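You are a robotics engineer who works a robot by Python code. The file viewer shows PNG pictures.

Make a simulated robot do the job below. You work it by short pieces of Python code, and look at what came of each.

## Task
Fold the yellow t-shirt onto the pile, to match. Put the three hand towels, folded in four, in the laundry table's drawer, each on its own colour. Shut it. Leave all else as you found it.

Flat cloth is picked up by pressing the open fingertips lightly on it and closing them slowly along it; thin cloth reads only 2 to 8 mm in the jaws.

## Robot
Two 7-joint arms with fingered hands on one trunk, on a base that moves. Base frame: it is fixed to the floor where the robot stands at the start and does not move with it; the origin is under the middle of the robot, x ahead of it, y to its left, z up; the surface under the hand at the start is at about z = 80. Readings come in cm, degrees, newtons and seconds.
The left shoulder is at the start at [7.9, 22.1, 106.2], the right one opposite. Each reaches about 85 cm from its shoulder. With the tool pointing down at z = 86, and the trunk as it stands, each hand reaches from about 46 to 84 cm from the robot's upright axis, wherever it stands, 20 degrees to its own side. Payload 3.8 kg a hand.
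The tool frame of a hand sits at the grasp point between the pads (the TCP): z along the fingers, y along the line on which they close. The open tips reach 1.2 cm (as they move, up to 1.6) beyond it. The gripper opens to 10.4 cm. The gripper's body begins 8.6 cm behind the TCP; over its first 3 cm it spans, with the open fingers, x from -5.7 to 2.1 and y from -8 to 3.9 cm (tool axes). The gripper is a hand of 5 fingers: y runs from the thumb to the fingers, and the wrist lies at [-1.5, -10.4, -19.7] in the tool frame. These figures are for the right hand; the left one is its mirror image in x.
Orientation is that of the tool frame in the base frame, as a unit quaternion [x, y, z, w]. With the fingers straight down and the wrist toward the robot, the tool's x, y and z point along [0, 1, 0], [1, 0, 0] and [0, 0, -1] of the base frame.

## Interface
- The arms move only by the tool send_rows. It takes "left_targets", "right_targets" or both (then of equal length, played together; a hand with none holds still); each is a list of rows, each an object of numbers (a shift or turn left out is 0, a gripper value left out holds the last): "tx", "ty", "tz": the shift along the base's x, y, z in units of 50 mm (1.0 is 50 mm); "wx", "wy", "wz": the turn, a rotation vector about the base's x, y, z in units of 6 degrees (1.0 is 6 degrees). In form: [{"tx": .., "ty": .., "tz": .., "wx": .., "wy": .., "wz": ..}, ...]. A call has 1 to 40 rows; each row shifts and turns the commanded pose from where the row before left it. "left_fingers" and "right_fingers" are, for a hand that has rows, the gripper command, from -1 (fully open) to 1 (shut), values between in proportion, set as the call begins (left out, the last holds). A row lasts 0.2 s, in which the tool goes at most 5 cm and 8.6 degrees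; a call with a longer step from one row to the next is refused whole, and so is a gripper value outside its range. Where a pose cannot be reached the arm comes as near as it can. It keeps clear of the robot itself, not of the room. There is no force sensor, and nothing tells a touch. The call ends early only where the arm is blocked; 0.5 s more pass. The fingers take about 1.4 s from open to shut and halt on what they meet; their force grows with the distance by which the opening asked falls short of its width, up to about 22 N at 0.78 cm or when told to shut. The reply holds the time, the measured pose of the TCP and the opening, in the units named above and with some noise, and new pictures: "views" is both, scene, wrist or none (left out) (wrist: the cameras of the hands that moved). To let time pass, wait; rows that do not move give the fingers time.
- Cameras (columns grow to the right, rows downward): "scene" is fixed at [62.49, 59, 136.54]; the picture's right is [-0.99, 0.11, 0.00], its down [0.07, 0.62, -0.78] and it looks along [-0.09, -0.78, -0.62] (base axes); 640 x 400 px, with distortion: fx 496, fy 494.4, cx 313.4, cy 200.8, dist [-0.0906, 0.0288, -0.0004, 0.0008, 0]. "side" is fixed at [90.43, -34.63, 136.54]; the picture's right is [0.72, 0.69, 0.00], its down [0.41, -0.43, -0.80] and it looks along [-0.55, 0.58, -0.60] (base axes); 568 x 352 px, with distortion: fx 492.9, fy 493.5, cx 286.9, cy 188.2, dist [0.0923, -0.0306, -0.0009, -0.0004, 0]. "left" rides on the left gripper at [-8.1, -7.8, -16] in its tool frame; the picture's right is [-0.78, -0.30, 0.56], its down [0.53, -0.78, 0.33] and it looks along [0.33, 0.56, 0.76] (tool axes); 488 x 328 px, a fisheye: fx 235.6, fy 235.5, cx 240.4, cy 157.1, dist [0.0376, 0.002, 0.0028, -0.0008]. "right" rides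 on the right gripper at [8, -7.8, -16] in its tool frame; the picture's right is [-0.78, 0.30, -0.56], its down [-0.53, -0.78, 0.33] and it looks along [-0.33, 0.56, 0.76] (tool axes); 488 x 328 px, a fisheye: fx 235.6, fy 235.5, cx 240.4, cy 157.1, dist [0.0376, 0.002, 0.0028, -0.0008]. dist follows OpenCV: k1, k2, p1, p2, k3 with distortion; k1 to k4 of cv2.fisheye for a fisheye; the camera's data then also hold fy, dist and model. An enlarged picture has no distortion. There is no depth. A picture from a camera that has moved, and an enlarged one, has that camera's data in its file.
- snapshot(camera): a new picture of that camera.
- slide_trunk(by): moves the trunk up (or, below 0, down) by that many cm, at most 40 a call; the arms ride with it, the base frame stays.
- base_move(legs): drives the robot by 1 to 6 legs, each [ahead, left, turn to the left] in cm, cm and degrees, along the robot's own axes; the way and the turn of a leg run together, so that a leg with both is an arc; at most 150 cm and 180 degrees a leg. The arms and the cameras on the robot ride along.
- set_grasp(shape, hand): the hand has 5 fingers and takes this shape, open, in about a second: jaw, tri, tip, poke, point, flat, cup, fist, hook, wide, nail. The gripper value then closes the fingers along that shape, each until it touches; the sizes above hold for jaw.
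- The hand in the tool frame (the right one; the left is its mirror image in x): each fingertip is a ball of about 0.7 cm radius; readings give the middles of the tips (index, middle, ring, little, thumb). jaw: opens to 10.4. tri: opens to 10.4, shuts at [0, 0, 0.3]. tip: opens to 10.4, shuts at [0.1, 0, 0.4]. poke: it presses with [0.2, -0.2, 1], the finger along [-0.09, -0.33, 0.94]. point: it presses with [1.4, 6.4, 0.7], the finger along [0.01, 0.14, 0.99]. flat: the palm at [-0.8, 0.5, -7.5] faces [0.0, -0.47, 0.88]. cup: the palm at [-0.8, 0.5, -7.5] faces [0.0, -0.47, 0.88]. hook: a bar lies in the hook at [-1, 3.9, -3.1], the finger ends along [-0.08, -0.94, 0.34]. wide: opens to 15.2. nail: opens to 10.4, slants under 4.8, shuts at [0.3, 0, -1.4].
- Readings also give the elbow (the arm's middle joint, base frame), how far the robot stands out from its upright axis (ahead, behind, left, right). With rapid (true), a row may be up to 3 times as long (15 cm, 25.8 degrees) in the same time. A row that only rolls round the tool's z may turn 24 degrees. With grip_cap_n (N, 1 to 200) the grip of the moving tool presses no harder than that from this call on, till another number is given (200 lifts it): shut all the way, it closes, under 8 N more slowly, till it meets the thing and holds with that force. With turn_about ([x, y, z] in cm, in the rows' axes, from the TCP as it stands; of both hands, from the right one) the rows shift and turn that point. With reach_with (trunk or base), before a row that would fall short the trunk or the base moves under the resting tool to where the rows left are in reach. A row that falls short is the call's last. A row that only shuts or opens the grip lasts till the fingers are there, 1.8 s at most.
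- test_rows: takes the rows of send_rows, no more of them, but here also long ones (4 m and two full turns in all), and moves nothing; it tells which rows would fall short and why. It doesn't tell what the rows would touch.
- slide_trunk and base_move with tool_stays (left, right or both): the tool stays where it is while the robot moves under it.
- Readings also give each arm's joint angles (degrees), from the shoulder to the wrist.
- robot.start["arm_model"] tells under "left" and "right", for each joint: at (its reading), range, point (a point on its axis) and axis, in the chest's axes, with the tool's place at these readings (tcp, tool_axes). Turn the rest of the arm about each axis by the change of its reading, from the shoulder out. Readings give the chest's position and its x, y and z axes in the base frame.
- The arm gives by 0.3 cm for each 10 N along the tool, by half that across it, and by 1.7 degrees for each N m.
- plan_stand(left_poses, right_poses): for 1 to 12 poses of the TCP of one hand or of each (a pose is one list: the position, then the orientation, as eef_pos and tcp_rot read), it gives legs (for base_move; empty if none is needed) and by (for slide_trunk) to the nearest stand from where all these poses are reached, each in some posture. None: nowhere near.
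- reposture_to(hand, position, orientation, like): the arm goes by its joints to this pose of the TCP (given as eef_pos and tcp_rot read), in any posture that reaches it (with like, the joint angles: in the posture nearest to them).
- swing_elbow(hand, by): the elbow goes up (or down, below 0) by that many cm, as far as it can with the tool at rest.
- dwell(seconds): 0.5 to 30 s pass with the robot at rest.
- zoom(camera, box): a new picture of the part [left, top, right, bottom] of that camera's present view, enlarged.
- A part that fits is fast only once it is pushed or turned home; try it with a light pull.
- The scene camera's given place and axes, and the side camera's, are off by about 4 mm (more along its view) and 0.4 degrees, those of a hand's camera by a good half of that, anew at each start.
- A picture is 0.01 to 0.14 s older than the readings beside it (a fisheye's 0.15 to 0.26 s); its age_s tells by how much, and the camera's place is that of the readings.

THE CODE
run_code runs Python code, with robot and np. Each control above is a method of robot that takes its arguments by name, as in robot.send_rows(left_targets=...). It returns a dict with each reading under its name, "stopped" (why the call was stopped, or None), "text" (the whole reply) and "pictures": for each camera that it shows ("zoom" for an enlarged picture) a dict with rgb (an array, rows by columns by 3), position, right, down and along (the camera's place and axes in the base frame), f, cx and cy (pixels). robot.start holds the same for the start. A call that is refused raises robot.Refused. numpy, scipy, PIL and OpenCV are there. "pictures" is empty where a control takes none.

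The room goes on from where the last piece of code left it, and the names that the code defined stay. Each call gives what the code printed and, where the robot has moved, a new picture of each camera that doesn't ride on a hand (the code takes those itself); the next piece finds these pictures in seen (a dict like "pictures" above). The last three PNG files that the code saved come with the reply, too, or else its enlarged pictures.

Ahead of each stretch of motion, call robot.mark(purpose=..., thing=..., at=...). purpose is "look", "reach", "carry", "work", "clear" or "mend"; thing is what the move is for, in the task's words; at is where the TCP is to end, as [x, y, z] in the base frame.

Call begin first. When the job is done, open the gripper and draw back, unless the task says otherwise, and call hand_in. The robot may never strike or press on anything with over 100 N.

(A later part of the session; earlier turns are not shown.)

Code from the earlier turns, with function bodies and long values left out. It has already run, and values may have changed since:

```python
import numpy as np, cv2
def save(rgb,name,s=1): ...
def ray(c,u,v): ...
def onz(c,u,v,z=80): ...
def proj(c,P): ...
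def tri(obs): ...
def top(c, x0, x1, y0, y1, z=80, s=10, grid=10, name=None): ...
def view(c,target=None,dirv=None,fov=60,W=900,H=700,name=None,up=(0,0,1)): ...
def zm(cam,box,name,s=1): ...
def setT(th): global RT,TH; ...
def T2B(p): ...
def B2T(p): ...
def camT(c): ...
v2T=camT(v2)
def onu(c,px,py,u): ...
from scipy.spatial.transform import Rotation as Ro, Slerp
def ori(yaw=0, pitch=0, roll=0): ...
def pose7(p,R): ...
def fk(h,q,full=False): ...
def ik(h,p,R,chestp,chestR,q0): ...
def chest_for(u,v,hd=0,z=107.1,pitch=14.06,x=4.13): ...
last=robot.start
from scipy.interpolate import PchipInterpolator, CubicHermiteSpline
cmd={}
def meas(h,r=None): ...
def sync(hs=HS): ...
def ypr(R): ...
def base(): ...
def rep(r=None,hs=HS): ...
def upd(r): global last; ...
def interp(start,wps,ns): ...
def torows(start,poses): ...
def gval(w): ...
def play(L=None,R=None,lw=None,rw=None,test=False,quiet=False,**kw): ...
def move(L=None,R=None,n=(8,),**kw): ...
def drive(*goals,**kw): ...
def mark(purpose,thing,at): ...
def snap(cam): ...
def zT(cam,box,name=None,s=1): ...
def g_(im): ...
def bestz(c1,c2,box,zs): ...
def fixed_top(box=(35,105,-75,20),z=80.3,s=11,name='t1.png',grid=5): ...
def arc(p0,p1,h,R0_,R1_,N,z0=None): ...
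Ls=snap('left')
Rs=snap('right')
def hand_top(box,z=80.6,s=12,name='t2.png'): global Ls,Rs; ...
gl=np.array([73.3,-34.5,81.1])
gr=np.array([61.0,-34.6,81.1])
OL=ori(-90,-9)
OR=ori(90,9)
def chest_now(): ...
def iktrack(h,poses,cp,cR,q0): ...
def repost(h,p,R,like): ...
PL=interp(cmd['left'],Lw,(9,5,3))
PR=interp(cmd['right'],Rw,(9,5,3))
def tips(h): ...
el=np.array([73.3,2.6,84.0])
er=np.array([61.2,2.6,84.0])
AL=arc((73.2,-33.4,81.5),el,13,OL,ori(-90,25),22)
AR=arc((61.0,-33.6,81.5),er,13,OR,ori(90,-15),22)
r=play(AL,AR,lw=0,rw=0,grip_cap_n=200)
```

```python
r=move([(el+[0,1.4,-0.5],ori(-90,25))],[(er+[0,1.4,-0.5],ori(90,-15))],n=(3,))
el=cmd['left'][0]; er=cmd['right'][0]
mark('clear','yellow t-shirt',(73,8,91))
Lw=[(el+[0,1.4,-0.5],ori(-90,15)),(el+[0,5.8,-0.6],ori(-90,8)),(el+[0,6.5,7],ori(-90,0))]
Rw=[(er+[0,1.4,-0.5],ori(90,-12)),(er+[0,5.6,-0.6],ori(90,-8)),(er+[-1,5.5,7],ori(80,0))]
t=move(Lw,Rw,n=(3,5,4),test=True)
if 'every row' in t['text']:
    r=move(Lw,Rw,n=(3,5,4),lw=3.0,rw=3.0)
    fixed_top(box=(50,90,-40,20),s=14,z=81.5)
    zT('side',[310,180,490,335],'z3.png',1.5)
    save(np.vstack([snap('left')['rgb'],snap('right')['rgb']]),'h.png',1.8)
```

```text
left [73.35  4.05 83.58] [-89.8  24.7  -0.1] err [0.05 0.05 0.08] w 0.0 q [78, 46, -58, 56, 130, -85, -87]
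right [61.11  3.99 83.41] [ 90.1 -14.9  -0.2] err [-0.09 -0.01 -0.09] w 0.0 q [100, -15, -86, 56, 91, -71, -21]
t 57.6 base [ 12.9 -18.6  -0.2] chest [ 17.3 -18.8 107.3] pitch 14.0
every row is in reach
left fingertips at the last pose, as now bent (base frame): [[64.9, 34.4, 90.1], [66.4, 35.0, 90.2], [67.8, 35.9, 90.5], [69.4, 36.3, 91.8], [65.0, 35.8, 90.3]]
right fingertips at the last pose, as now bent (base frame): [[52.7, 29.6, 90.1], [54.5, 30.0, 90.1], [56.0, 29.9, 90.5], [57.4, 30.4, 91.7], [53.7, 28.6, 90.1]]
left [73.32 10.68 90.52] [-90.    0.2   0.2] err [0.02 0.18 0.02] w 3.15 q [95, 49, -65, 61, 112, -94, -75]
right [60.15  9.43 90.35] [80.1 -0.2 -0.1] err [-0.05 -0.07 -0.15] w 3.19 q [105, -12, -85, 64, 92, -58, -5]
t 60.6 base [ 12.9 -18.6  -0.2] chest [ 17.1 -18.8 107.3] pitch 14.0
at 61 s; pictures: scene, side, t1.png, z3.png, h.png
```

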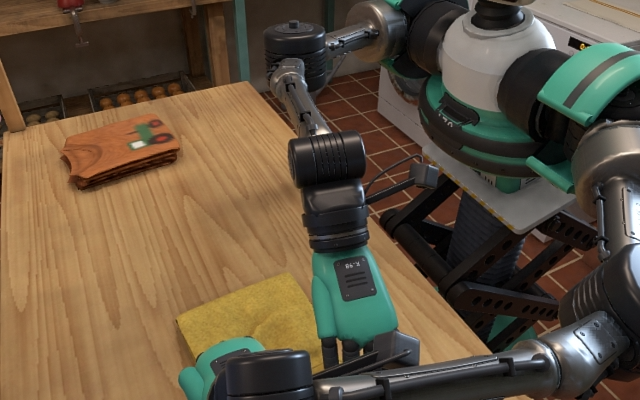

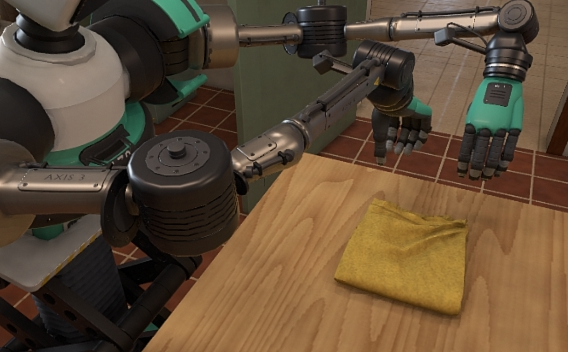

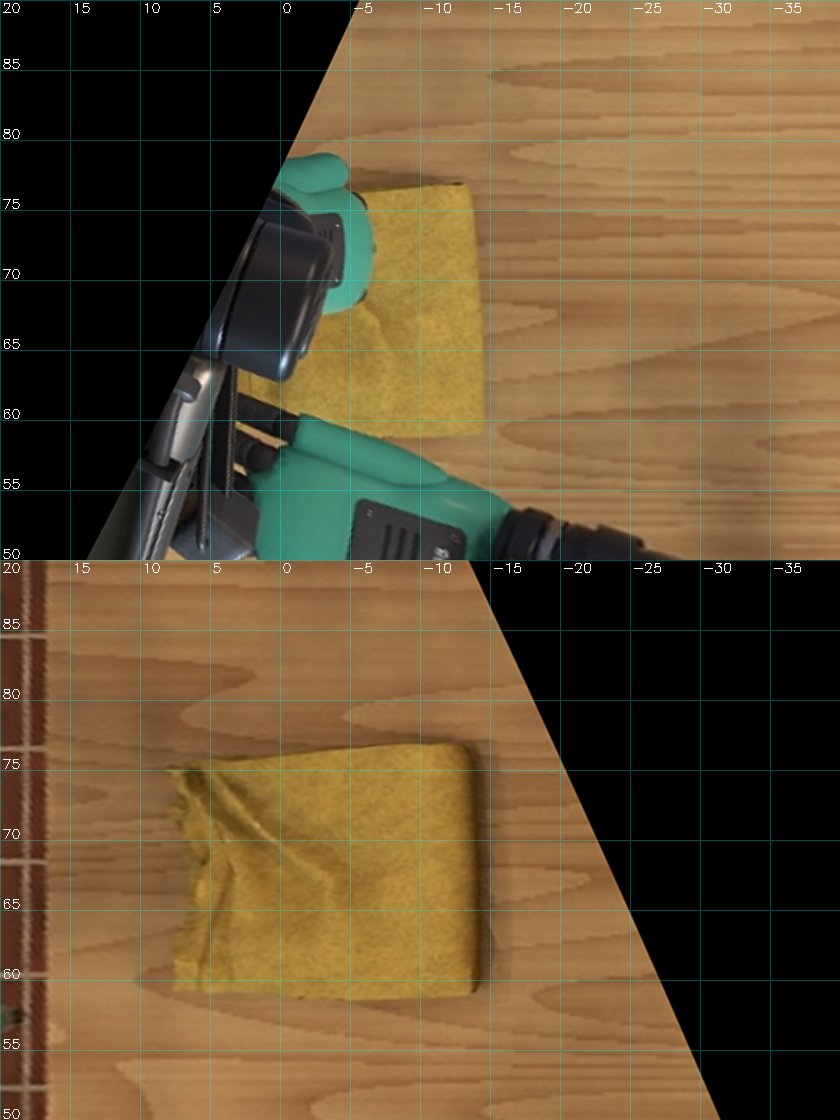

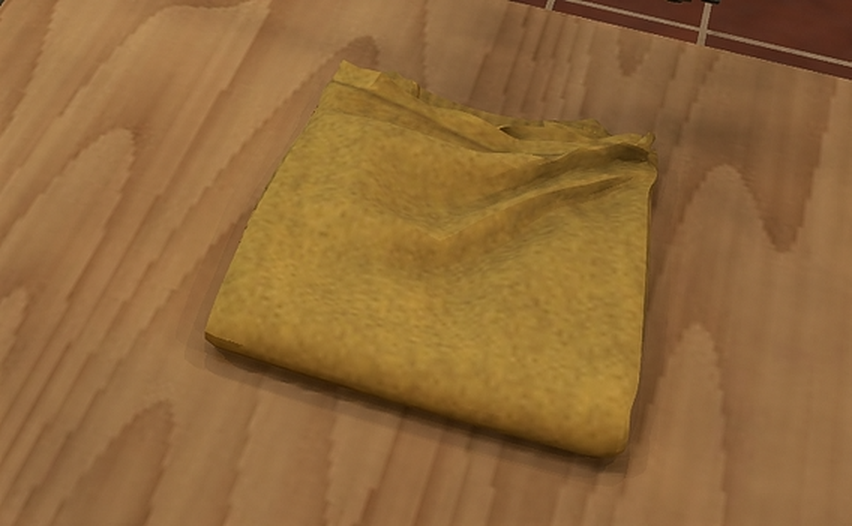

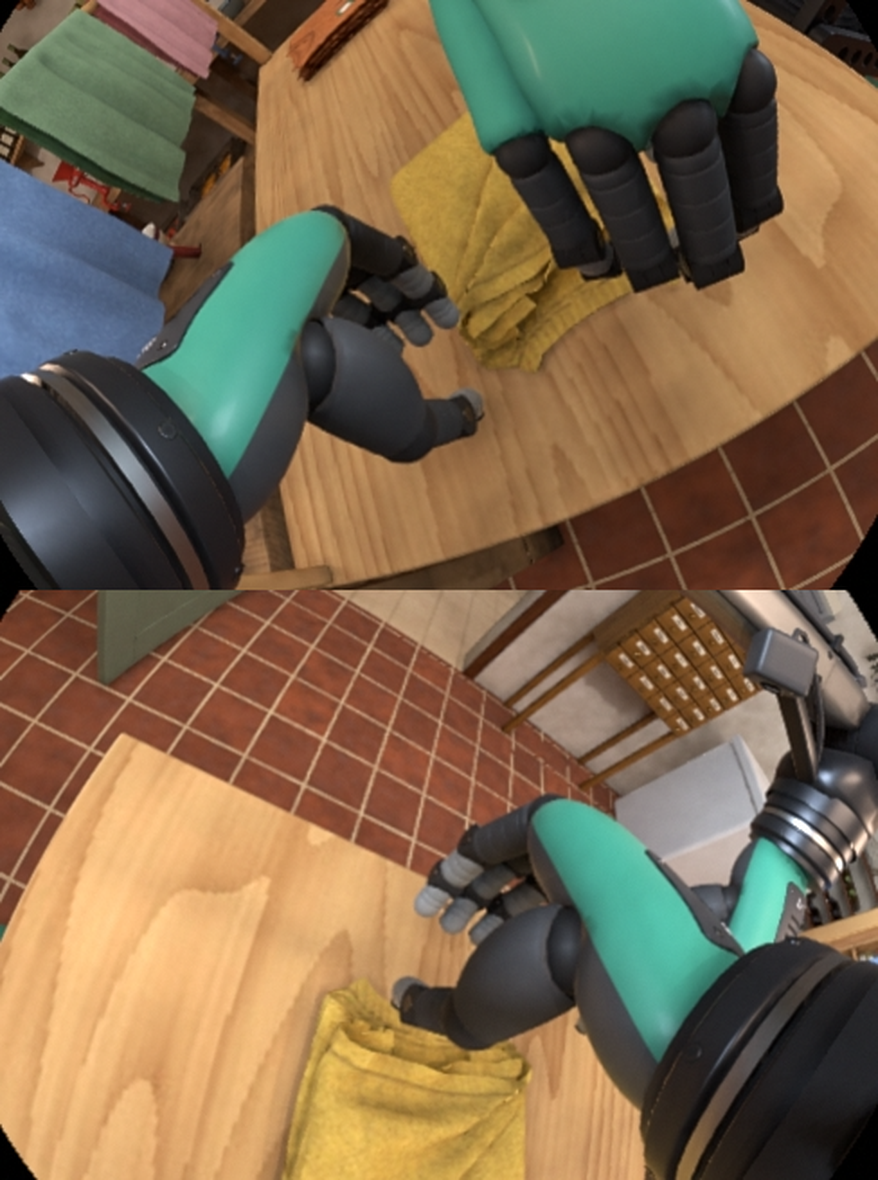

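```python
def emul(poses,b):
    # poses for a robot standing at b, expressed as if it stood where it stands now
    c=base(); Rz=Ro.from_euler('z',c[2]-b[2],degrees=True).as_matrix()
    return [(Rz@(np.array(p,float)-[b[0],b[1],b[3] if len(b)>3 else 0])+[c[0],c[1],0],Rz@R) for p,R in poses]
def short(t): return t['text'].split('left fingertips')[0].split('right fingertips')[0].strip()
def tst(L=None,R=None):
    a={}
    if L is not None: a['left_targets']=torows(cmd['left'],L)
    if R is not None: a['right_targets']=torows(cmd['right'],R)
    s=short(robot.test_rows(**a)); print(s); return s.startswith('every row')
gl=np.array([74.3,-12.7,81.6]); gr=np.array([61.4,-12.9,81.6])
OL=ori(-102,-15,-14); OR=ori(-76,-15,14)
for b in [(11,-2,-18),(10,0,-24),(12,-6,-20),(12,-8,-28)]:
    st=emul([cmd['left'],cmd['right']],base())
    Lw=emul([(np.array([77,-2,92.]),ori(-105,-5,-10)),(gl+[0,0,5],OL),(gl,OL),(gl+[0,3,6],ori(-102,-5,-14)),(gl+[0,8,14],ori(-102,10,-14)),(gl+[0,12,22],ori(-102,20,-14))],b)
    Rw=emul([(np.array([56,-12,91.]),ori(-30,-10,10)),(gr+[0,0,5],OR),(gr,OR),(gr+[0,3,6],ori(-76,-5,14)),(gr+[0,8,14],ori(-76,10,14)),(gr+[0,12,22],ori(-76,20,14))],b)
    n=(12,7,3,3,3,3)
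    print(b); tst(interp(cmd['left'],Lw,n),interp(cmd['right'],Rw,n))
```

```text
(11, -2, -18)
right hand would fall short: row 30, 31 (row 30: joint 2, 6 at its end (1 is at the shoulder); short by 1.3 cm and 1.0 degrees; no clear posture reaches the last pose from here; it does with the base 7.1 cm ahead and 7.1 to the left; it does with the tool turned by [8.0, 12.0, 3.0] degrees about the base axes; with reach_with the robot looks for a place from which the rows are in reach)
(10, 0, -24)
right hand would fall short: row 29, 30, 31 (row 29: joint 2, 6 at its end (1 is at the shoulder); short by 1.0 cm and 1.0 degrees; no clear posture reaches the last pose from here; it does with the base 0.0 cm ahead and 10.0 to the left; it does with the tool turned by [13.0, 4.0, 6.0] degrees about the base axes; with reach_with the robot looks for a place from which the rows are in reach)
(12, -6, -20)
right hand would fall short: row 28, 29, 30, 31 (row 28: joint 2, 6 at its end (1 is at the shoulder); short by 0.9 cm and 1.0 degrees; no clear posture reaches the last pose from here; it does with the base 0.0 cm ahead and 10.0 to the left and the trunk moved by 15.0; it does with the tool turned by [15.0, 25.0, 7.0] degrees about the base axes; with reach_with the robot looks for a place from which the rows are in reach)
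(12, -8, -28)
right hand would fall short: row 26, 27, 28, 29, 30, 31 (row 26: joint 2 at its end (1 is at the shoulder); short by 1.6 cm and 3.0 degrees; no clear posture reaches the last pose from here; it does with the base 0.0 cm ahead and 20.0 to the left; with reach_with the robot looks for a place from which the rows are in reach)
at 61 s; pictures: scene, side
```

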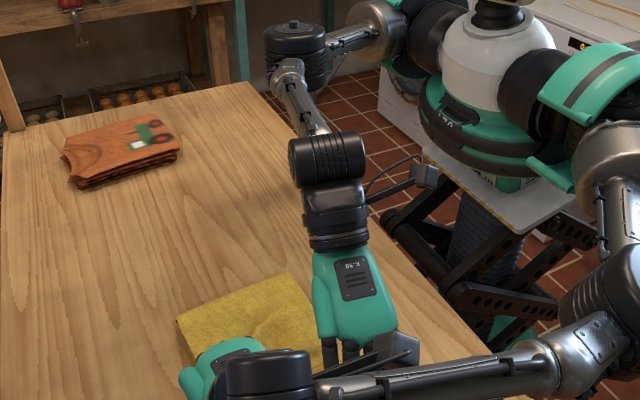

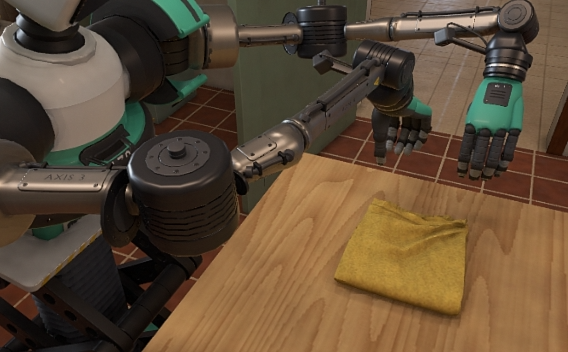

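```python
def Rz(a): return Ro.from_euler('z',a,degrees=True).as_matrix()
def Rp(a): return Ro.from_euler('y',-a,degrees=True).as_matrix()
class Pair:
    def __init__(s,Lp,Rp_,phi,pitch=0):
        s.c=(np.array(Lp[0])+np.array(Rp_[0]))/2; F=Rz(phi)@Rp(pitch); s.phi=phi; s.pitch=pitch
        s.off=[(F.T@(np.array(p)-s.c),F.T@R) for p,R in (Lp,Rp_)]
    def at(s,c,phi,pitch):
        F=Rz(phi)@Rp(pitch); return [(np.array(c,float)+F@o,F@R) for o,R in s.off]
    def path(s,start,wps,ns):
        ts=np.r_[0,np.cumsum(ns)].astype(float); P=np.array([start]+list(wps),float)
        d=PchipInterpolator(ts,P).derivative()(ts) if len(ts)>2 else np.zeros_like(P)
        d[0]=(P[1]-P[0])/ns[0]*0.5; d[-1]=(P[-1]-P[-2])/ns[-1]*0.3
        X=CubicHermiteSpline(ts,P,d)(np.arange(1,ts[-1]+1))
        o=[s.at(x[:3],x[3],x[4]) for x in X]; return [a for a,b in o],[b for a,b in o]
pr_=Pair((gl,OL),(gr,OR),-90,-15)
c0=pr_.c
for b in [(11,-3,-16),(12,-6,-12)]:
    Lw=emul([(np.array([77,-2,92.]),ori(-105,-5,-10)),(gl+[0,0,5],OL),(gl,OL)],b)
    Rw=emul([(np.array([56,-12,91.]),ori(-30,-10,10)),(gr+[0,0,5],OR),(gr,OR)],b)
    n=(6,4,2)
    a,b_=pr_.path([*c0,-90,-15],[[*(c0+[0,2,6]),-90,-5],[*(c0+[0,3,15]),-88,5],[*(c0+[1,0,23]),-75,15],[*(c0+[3,-6,26]),b[2],30]],(2,2,3,8))
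    print(b); tst(interp(cmd['left'],Lw,n)+emul(a,b),interp(cmd['right'],Rw,n)+emul(b_,b))
    b2=(13,-66,5)
    a2,b2_=pr_.path([75,-60,107,6.4,30],[[89.5,-59.2,105,6.4,35],[89.5,-59.2,102,6.4,35],[78,-60.5,95,6.4,40],[67,-61.7,86,6.4,45]],(3,2,3,3))
    tst(interp(cmd['left'],Lw,n)+emul(a,b)+emul(a2,b2),interp(cmd['right'],Rw,n)+emul(b_,b)+emul(b2_,b2))
```

```text
(11, -3, -16)
every row is in reach
every row is in reach
(12, -6, -12)
every row is in reach
every row is in reach
at 61 s; pictures: scene, side
```

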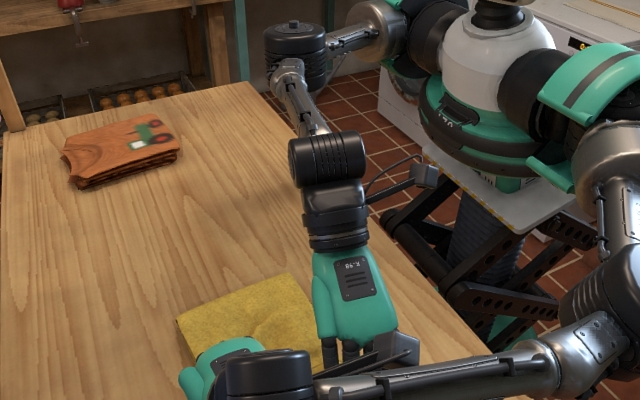

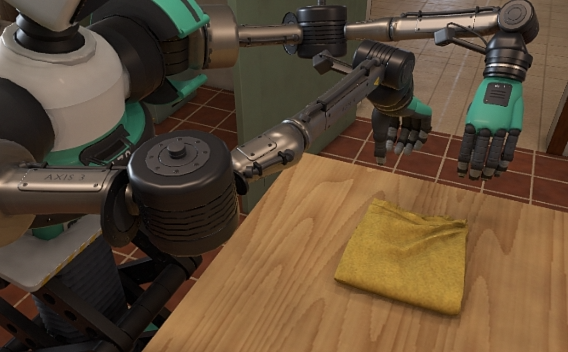

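```python
mark('reach','yellow t-shirt',gl)
r=drive((12,-6,-12))
Lw=[(np.array([77,-2,92.]),ori(-103,-5,-10)),(gl+[0,0,3],OL)]
Rw=[(np.array([56.5,-10,91.]),ori(-25,-10,10)),(gr+[0,0,3],OR)]
PL=interp(cmd['left'],Lw,(12,8)); PR=interp(cmd['right'],Rw,(12,8))
if tst(PL,PR):
    r=play(PL,PR,lw=3.6,rw=3.6)
    print(tips('left'),tips('right'))
    hand_top((50,90,-30,15),z=81)
    zT('scene',[160,230,330,370],'z3.png',1.5)
    save(np.vstack([Ls['rgb'],Rs['rgb']]),'h.png',1.8)
```

```text
left [77.2  10.55 90.59] [-1.016e+02  1.000e-01  2.000e-01] err [0. 0. 0.] w 3.15 q [94, 49, -65, 61, 112, -94, -75]
right [64.12 11.98 90.35] [68.4 -0.2 -0. ] err [0. 0. 0.] w 3.19 q [105, -12, -84, 64, 92, -58, -5]
t 62.4 base [ 12.5  -6.1 -11.7] chest [ 16.3  -7.  107.3] pitch 14.0
every row is in reach
left [ 74.21 -12.8   84.75] [-101.9  -15.   -14. ] err [-0.09 -0.1   0.15] w 3.65 q [99, 6, -76, 32, 102, -94, -58]
right [ 61.26 -13.08  84.76] [-76.4 -14.9  13.8] err [-0.14 -0.18  0.16] w 3.65 q [110, 15, -98, 102, 74, -98, 157]
t 66.8 base [ 12.4  -6.2 -11.7] chest [ 16.2  -7.  107.4] pitch 13.9
[[ 73.09 -15.02  83.84]
 [ 74.71 -15.16  83.5 ]
 [ 76.32 -15.7   83.55]
 [ 77.91 -16.26  84.2 ]
 [ 74.59 -10.2   85.14]] [[ 62.52 -15.2   83.9 ]
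 [ 60.82 -15.45  83.5 ]
 [ 59.2  -15.91  83.53]
 [ 57.68 -16.65  84.19]
 [ 60.72 -10.5   85.14]]
at 67 s; pictures: scene, side, t2.png, z3.png, h.png
```

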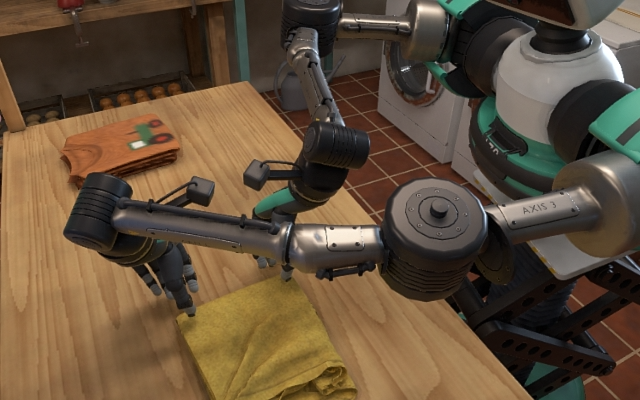

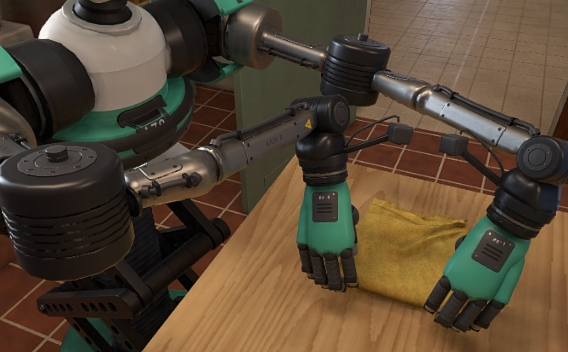

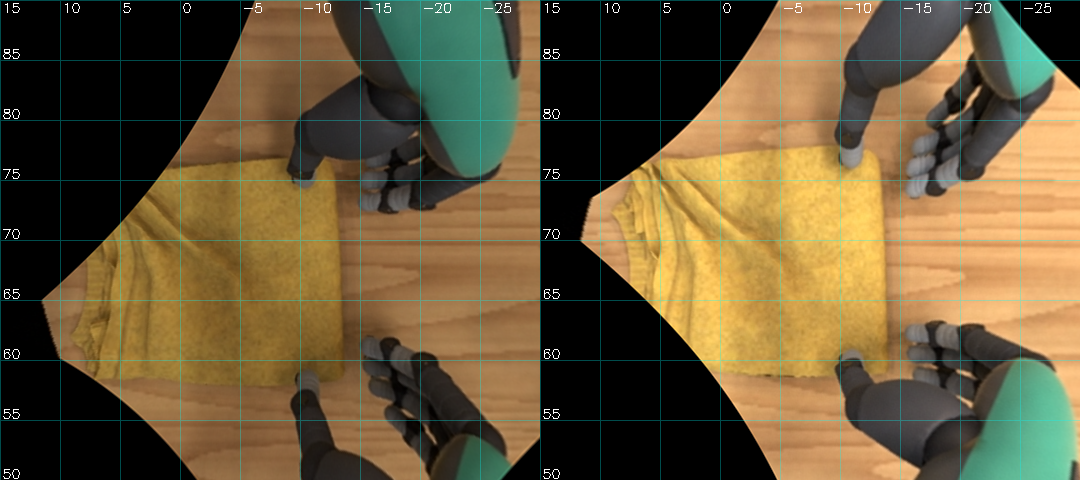

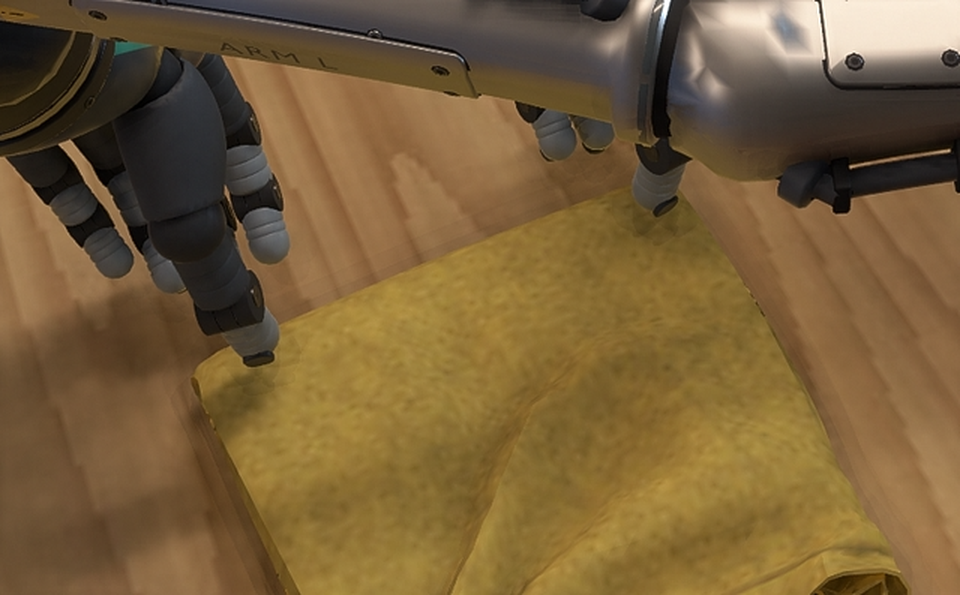

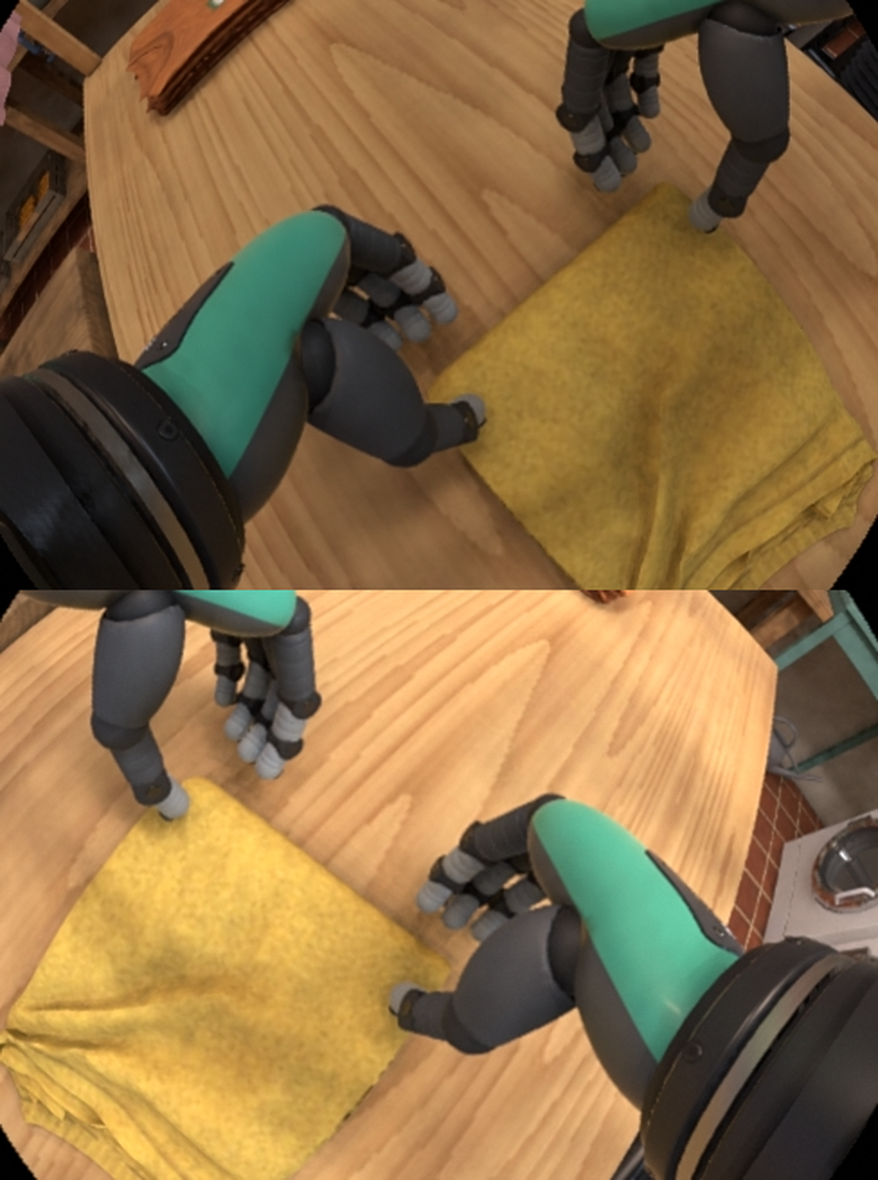

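```python
gl=np.array([74.0,-12.0,81.75]); gr=np.array([62.0,-12.5,81.75])
mark('reach','yellow t-shirt',gl)
r=move([(gl,OL)],[(gr,OR)],n=(4,))
print(tips('left'),tips('right'))
r=move([(gl+[0.2,1.2,-0.35],OL)],[(gr+[-0.2,1.2,-0.35],OR)],n=(4,),lw=0,rw=0,grip_cap_n=7)
print(tips('left'),tips('right'))
zT('left',[180,70,420,270],'z1.png',1.4); zT('right',[70,70,310,270],'z2.png',1.4);zT('side',[290,200,510,345],'z3.png',1.5);
```

```text
left [ 73.9  -12.31  82.11] [-102.   -14.9  -13.6] err [-0.1  -0.31  0.36] w 3.64 q [96, 9, -76, 37, 100, -91, -57]
right [ 61.85 -12.63  81.98] [-76.  -14.8  13.8] err [-0.15 -0.13  0.23] w 3.65 q [108, 13, -99, 100, 71, -96, 157]
t 68.0 base [ 12.4  -6.2 -11.8] chest [ 16.1  -7.1 107.5] pitch 13.8
[[ 72.78 -14.52  81.2 ]
 [ 74.41 -14.67  80.87]
 [ 75.92 -14.97  80.9 ]
 [ 77.59 -15.78  81.6 ]
 [ 74.29  -9.7   82.49]] [[ 63.13 -14.74  81.13]
 [ 61.42 -15.    80.72]
 [ 59.81 -15.47  80.76]
 [ 58.29 -16.22  81.42]
 [ 61.3  -10.04  82.36]]
left [ 74.05 -11.15  81.54] [-101.9  -14.9  -13.8] err [-0.15 -0.35  0.14] w 0.91 q [95, 11, -76, 38, 100, -91, -58]
right [ 61.68 -11.44  81.66] [-76.  -14.8  14. ] err [-0.12 -0.14  0.26] w 0.87 q [107, 11, -99, 99, 71, -96, 158]
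t 69.3 base [ 12.4  -6.2 -11.7] chest [ 16.1  -7.1 107.4] pitch 13.9
[[ 73.17 -12.11  80.95]
 [ 74.84 -12.    80.68]
 [ 76.48 -12.33  80.68]
 [ 78.18 -12.95  81.41]
 [ 74.14  -9.55  81.66]] [[ 62.65 -12.37  81.14]
 [ 60.87 -12.39  80.76]
 [ 59.23 -12.92  80.7 ]
 [ 57.71 -13.48  81.53]
 [ 61.42  -9.84  81.83]]
at 70 s; pictures: scene, side, z1.png, z2.png, z3.png
```

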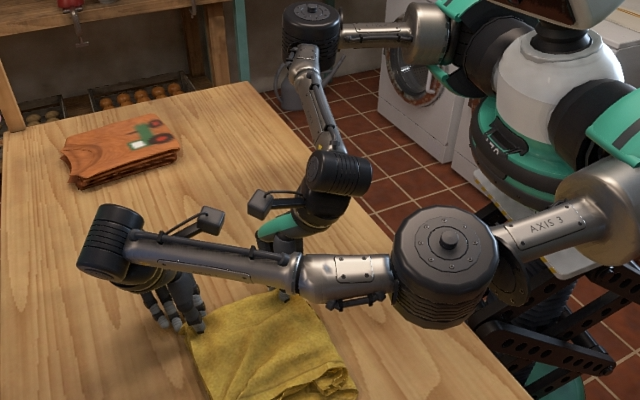

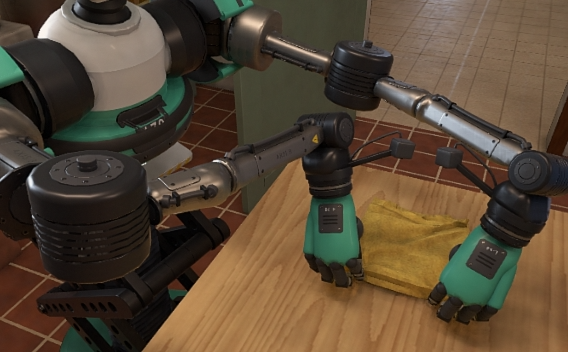

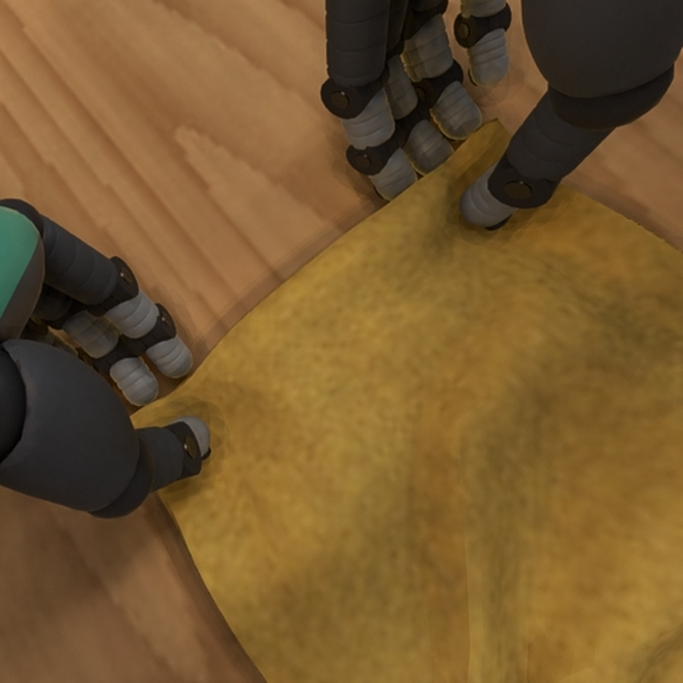

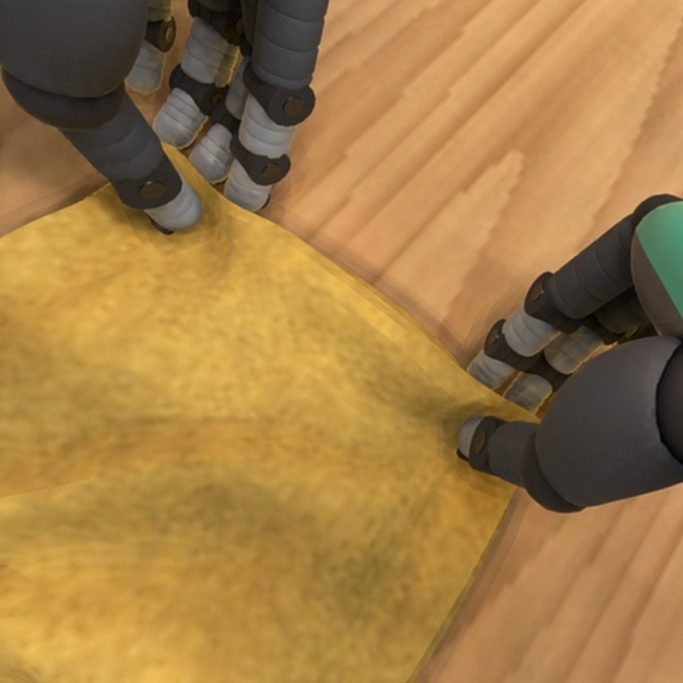

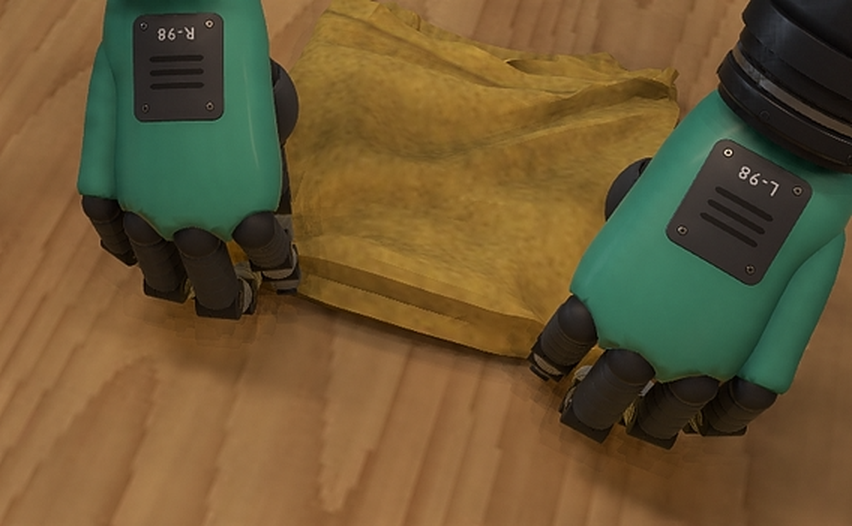

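```python
pr_=Pair(cmd['left'],cmd['right'],-90,-15); c0=pr_.c
hd=base()[2]
cw=[[*(c0+[0,1.5,6]),-90,-5],[*(c0+[0,3,15]),-88,5],[*(c0+[1,1,24]),-75,15],[*(c0+[2,-6,26.5]),hd+1,30]]
a,b_=pr_.path([*c0,-90,-15],cw,(5,5,6,11))
mark('carry','yellow t-shirt',(67,-55,86))
if tst(a,b_):
    r=play(a[:10],b_[:10],lw=0,rw=0,grip_cap_n=200)
    zT('side',[290,140,520,345],'z3.png',1.5)
    save(np.vstack([snap('left')['rgb'],snap('right')['rgb']]),'h.png',1.8)
```

```text
every row is in reach
left [74.07 -7.62 96.52] [-99.8   4.6  -9.5] err [-0.12 -0.02  0.21] w 0.0 q [100, 28, -64, 55, 113, -93, -54]
right [61.55 -8.46 96.72] [-74.4   4.5   9.2] err [-0.26  0.04  0.23] w 0.0 q [126, -6, -97, 83, 84, -115, 147]
t 72.8 base [ 12.4  -6.2 -11.7] chest [ 16.1  -6.9 107.5] pitch 13.8
at 74 s; pictures: scene, side, z3.png, h.png
```

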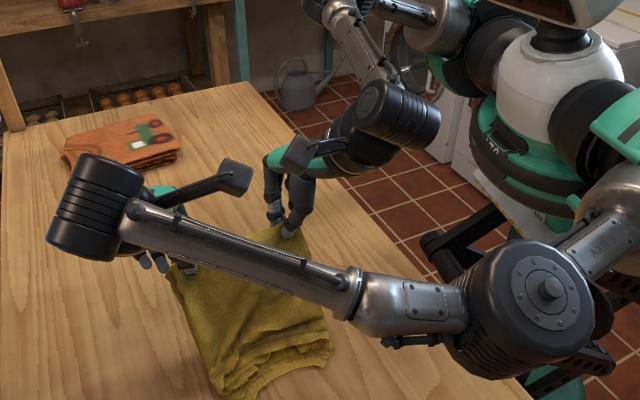

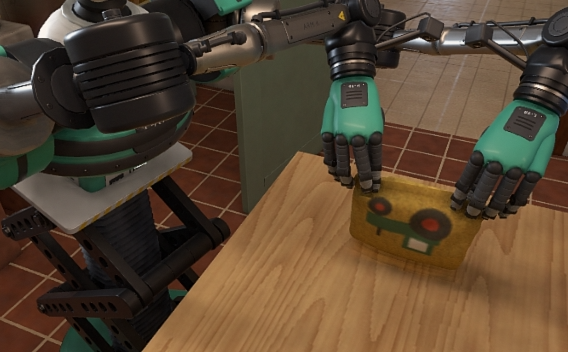

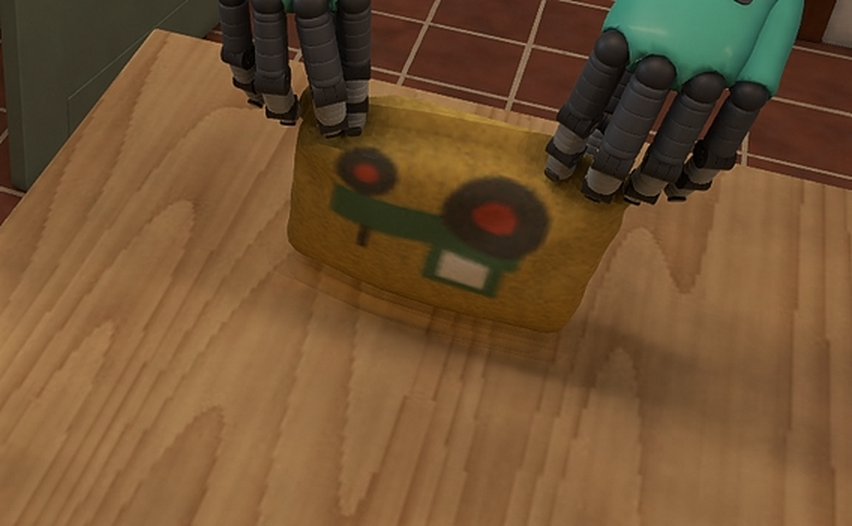

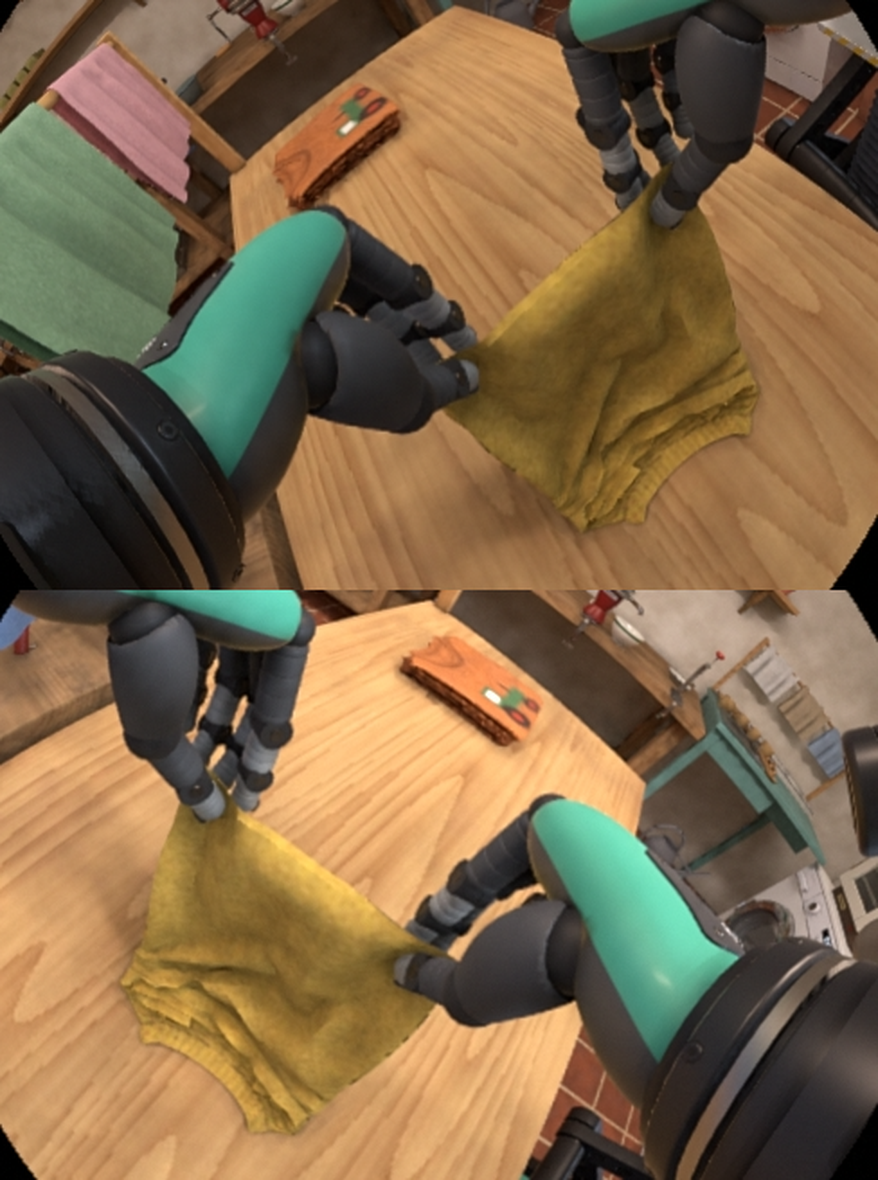

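```python
Rn=snap('right'); Ln=snap('left')
print('grinder clamp',tri([(v2T,611,385),(Rn,582/1.8,42/1.8)]), tri([(v2T,611,385),(Ln,288/1.8,52/1.8)]))
r=play(a[10:],b_[10:])
print(r['stands out'])
zT('scene',[130,60,480,330],'z3.png',1.5)
save(np.vstack([snap('left')['rgb'],snap('right')['rgb']]),'h.png',1.8)
```

```text
grinder clamp (array([  76.31828258, -159.17327584,   78.11517046]), [0.33, 0.33]) (array([  75.67752717, -156.55907629,   76.67417162]), [2.37, 2.37])
left [ 71.01 -11.02 107.88] [-24.   29.   -4.5] err [ 0.04 -0.1   0.16] w 0.0 q [107, 50, -70, 120, 50, -70, 61]
right [ 68.95 -23.23 108.29] [ 4.5 29.1  2.4] err [-0.07 -0.06  0.21] w 0.0 q [140, 47, -105, 116, 58, -52, 72]
t 79.6 base [ 12.4  -6.2 -11.7] chest [ 16.3  -7.1 107.4] pitch 13.9
[61.7, 38.5, 49.8, 48.3]
at 80 s; pictures: scene, side, z3.png, h.png
```

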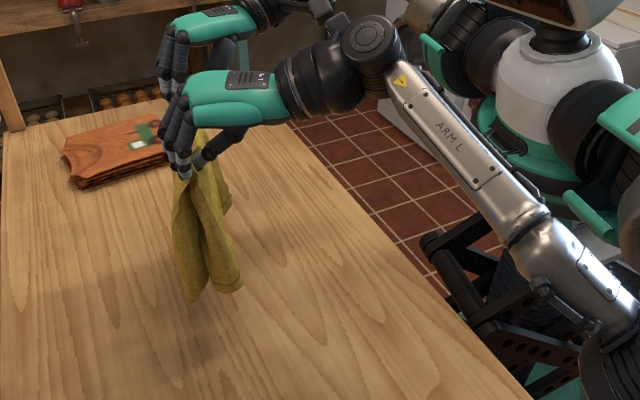

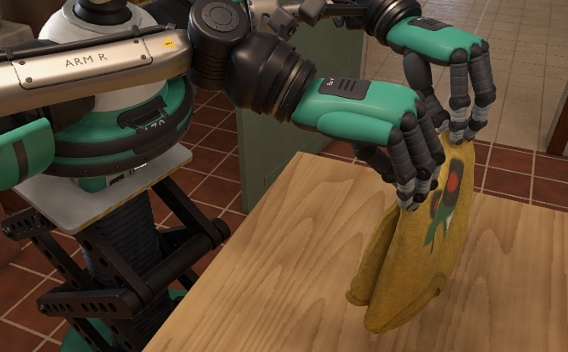

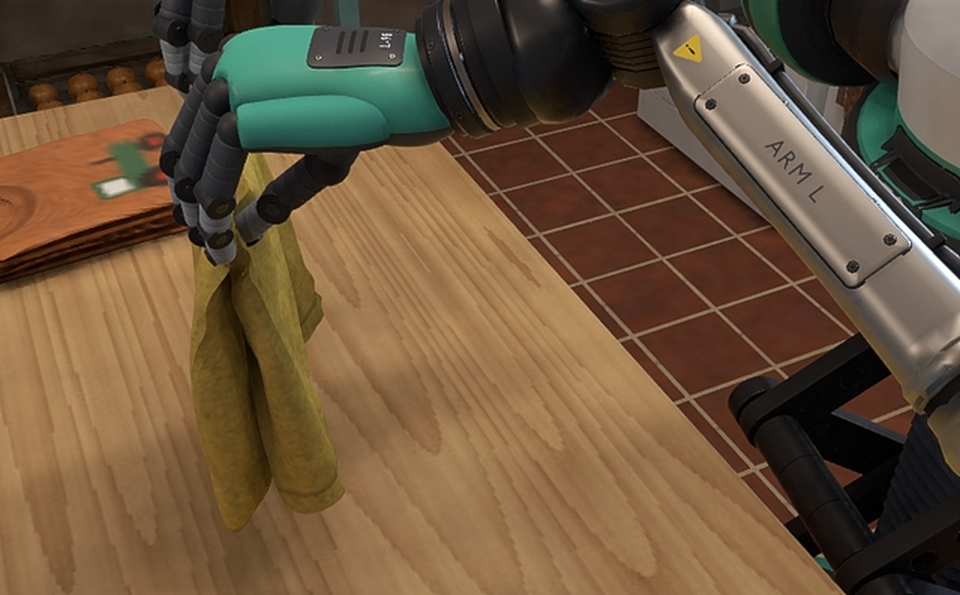

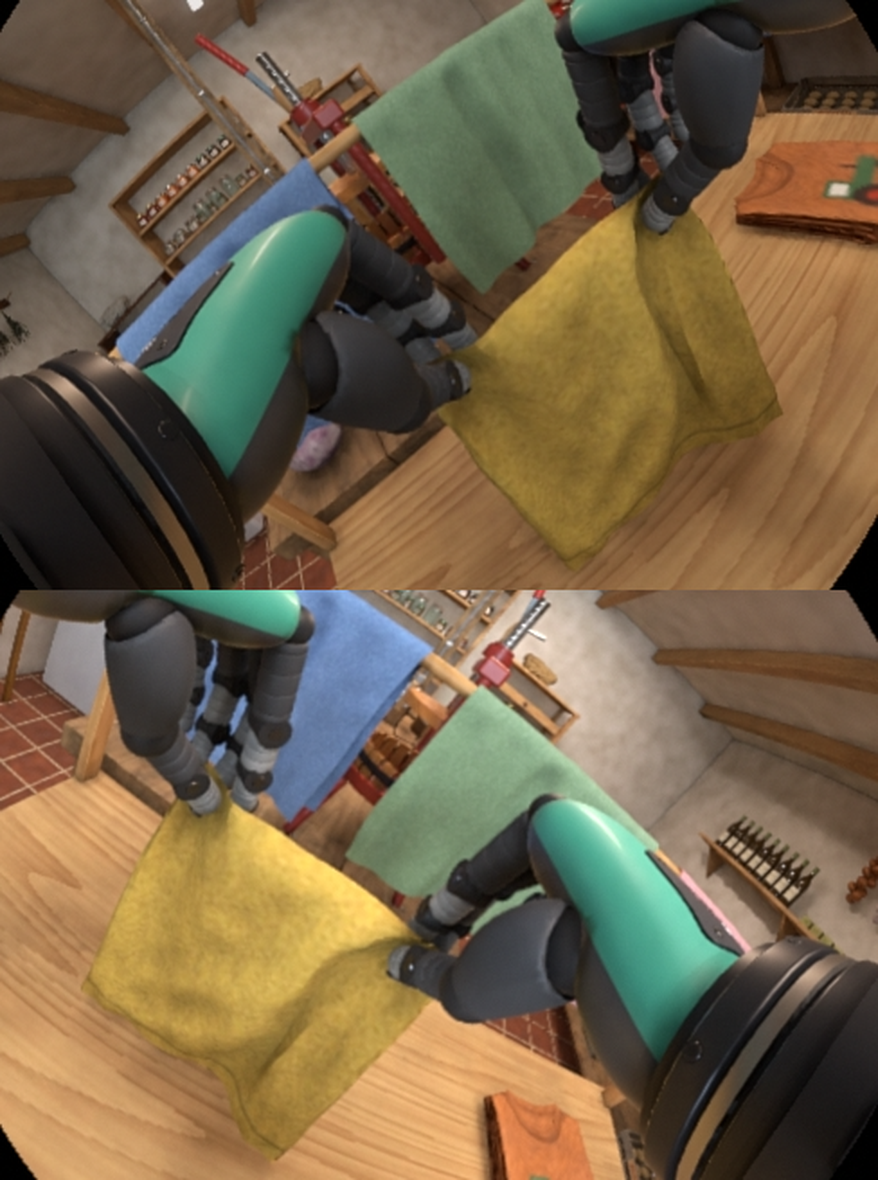

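```python
railA=(snap('left'),snap('right'))
print('bottom',tri([(railA[0],575/1.8,568/1.8),(railA[1],82/1.8,(987-590)/1.8)]),tri([(railA[0],781/1.8,412/1.8),(railA[1],279/1.8,(1158-590)/1.8)]))
b0=base(); cL,cR_=cmd['left'],cmd['right']
mark('carry','yellow t-shirt',(67,-55,86))
r=drive((11,-63,3))
railB=(snap('left'),snap('right'))
save(np.vstack([railB[0]['rgb'],railB[1]['rgb']]),'h.png',1.8)
zT('scene',[0,0,300,220],'z3.png',1.5)
```

```text
bottom (array([66.96790613, -8.19231463, 91.96101764]), [0.15, 0.15]) (array([ 64.10031771, -24.60837426,  90.6611993 ]), [0.36, 0.36])
left [ 68.5  -52.77 107.99] [-9.5 29.  -4.5] err [0. 0. 0.] w 0.0 q [107, 50, -70, 120, 50, -69, 61]
right [ 69.66 -65.23 108.22] [19.1 29.   2.6] err [0. 0. 0.] w 0.0 q [140, 47, -105, 116, 58, -52, 72]
t 83.6 base [ 10.6 -63.1   2.6] chest [ 14.6 -62.8 107.3] pitch 13.9
at 85 s; pictures: scene, side, h.png, z3.png
```

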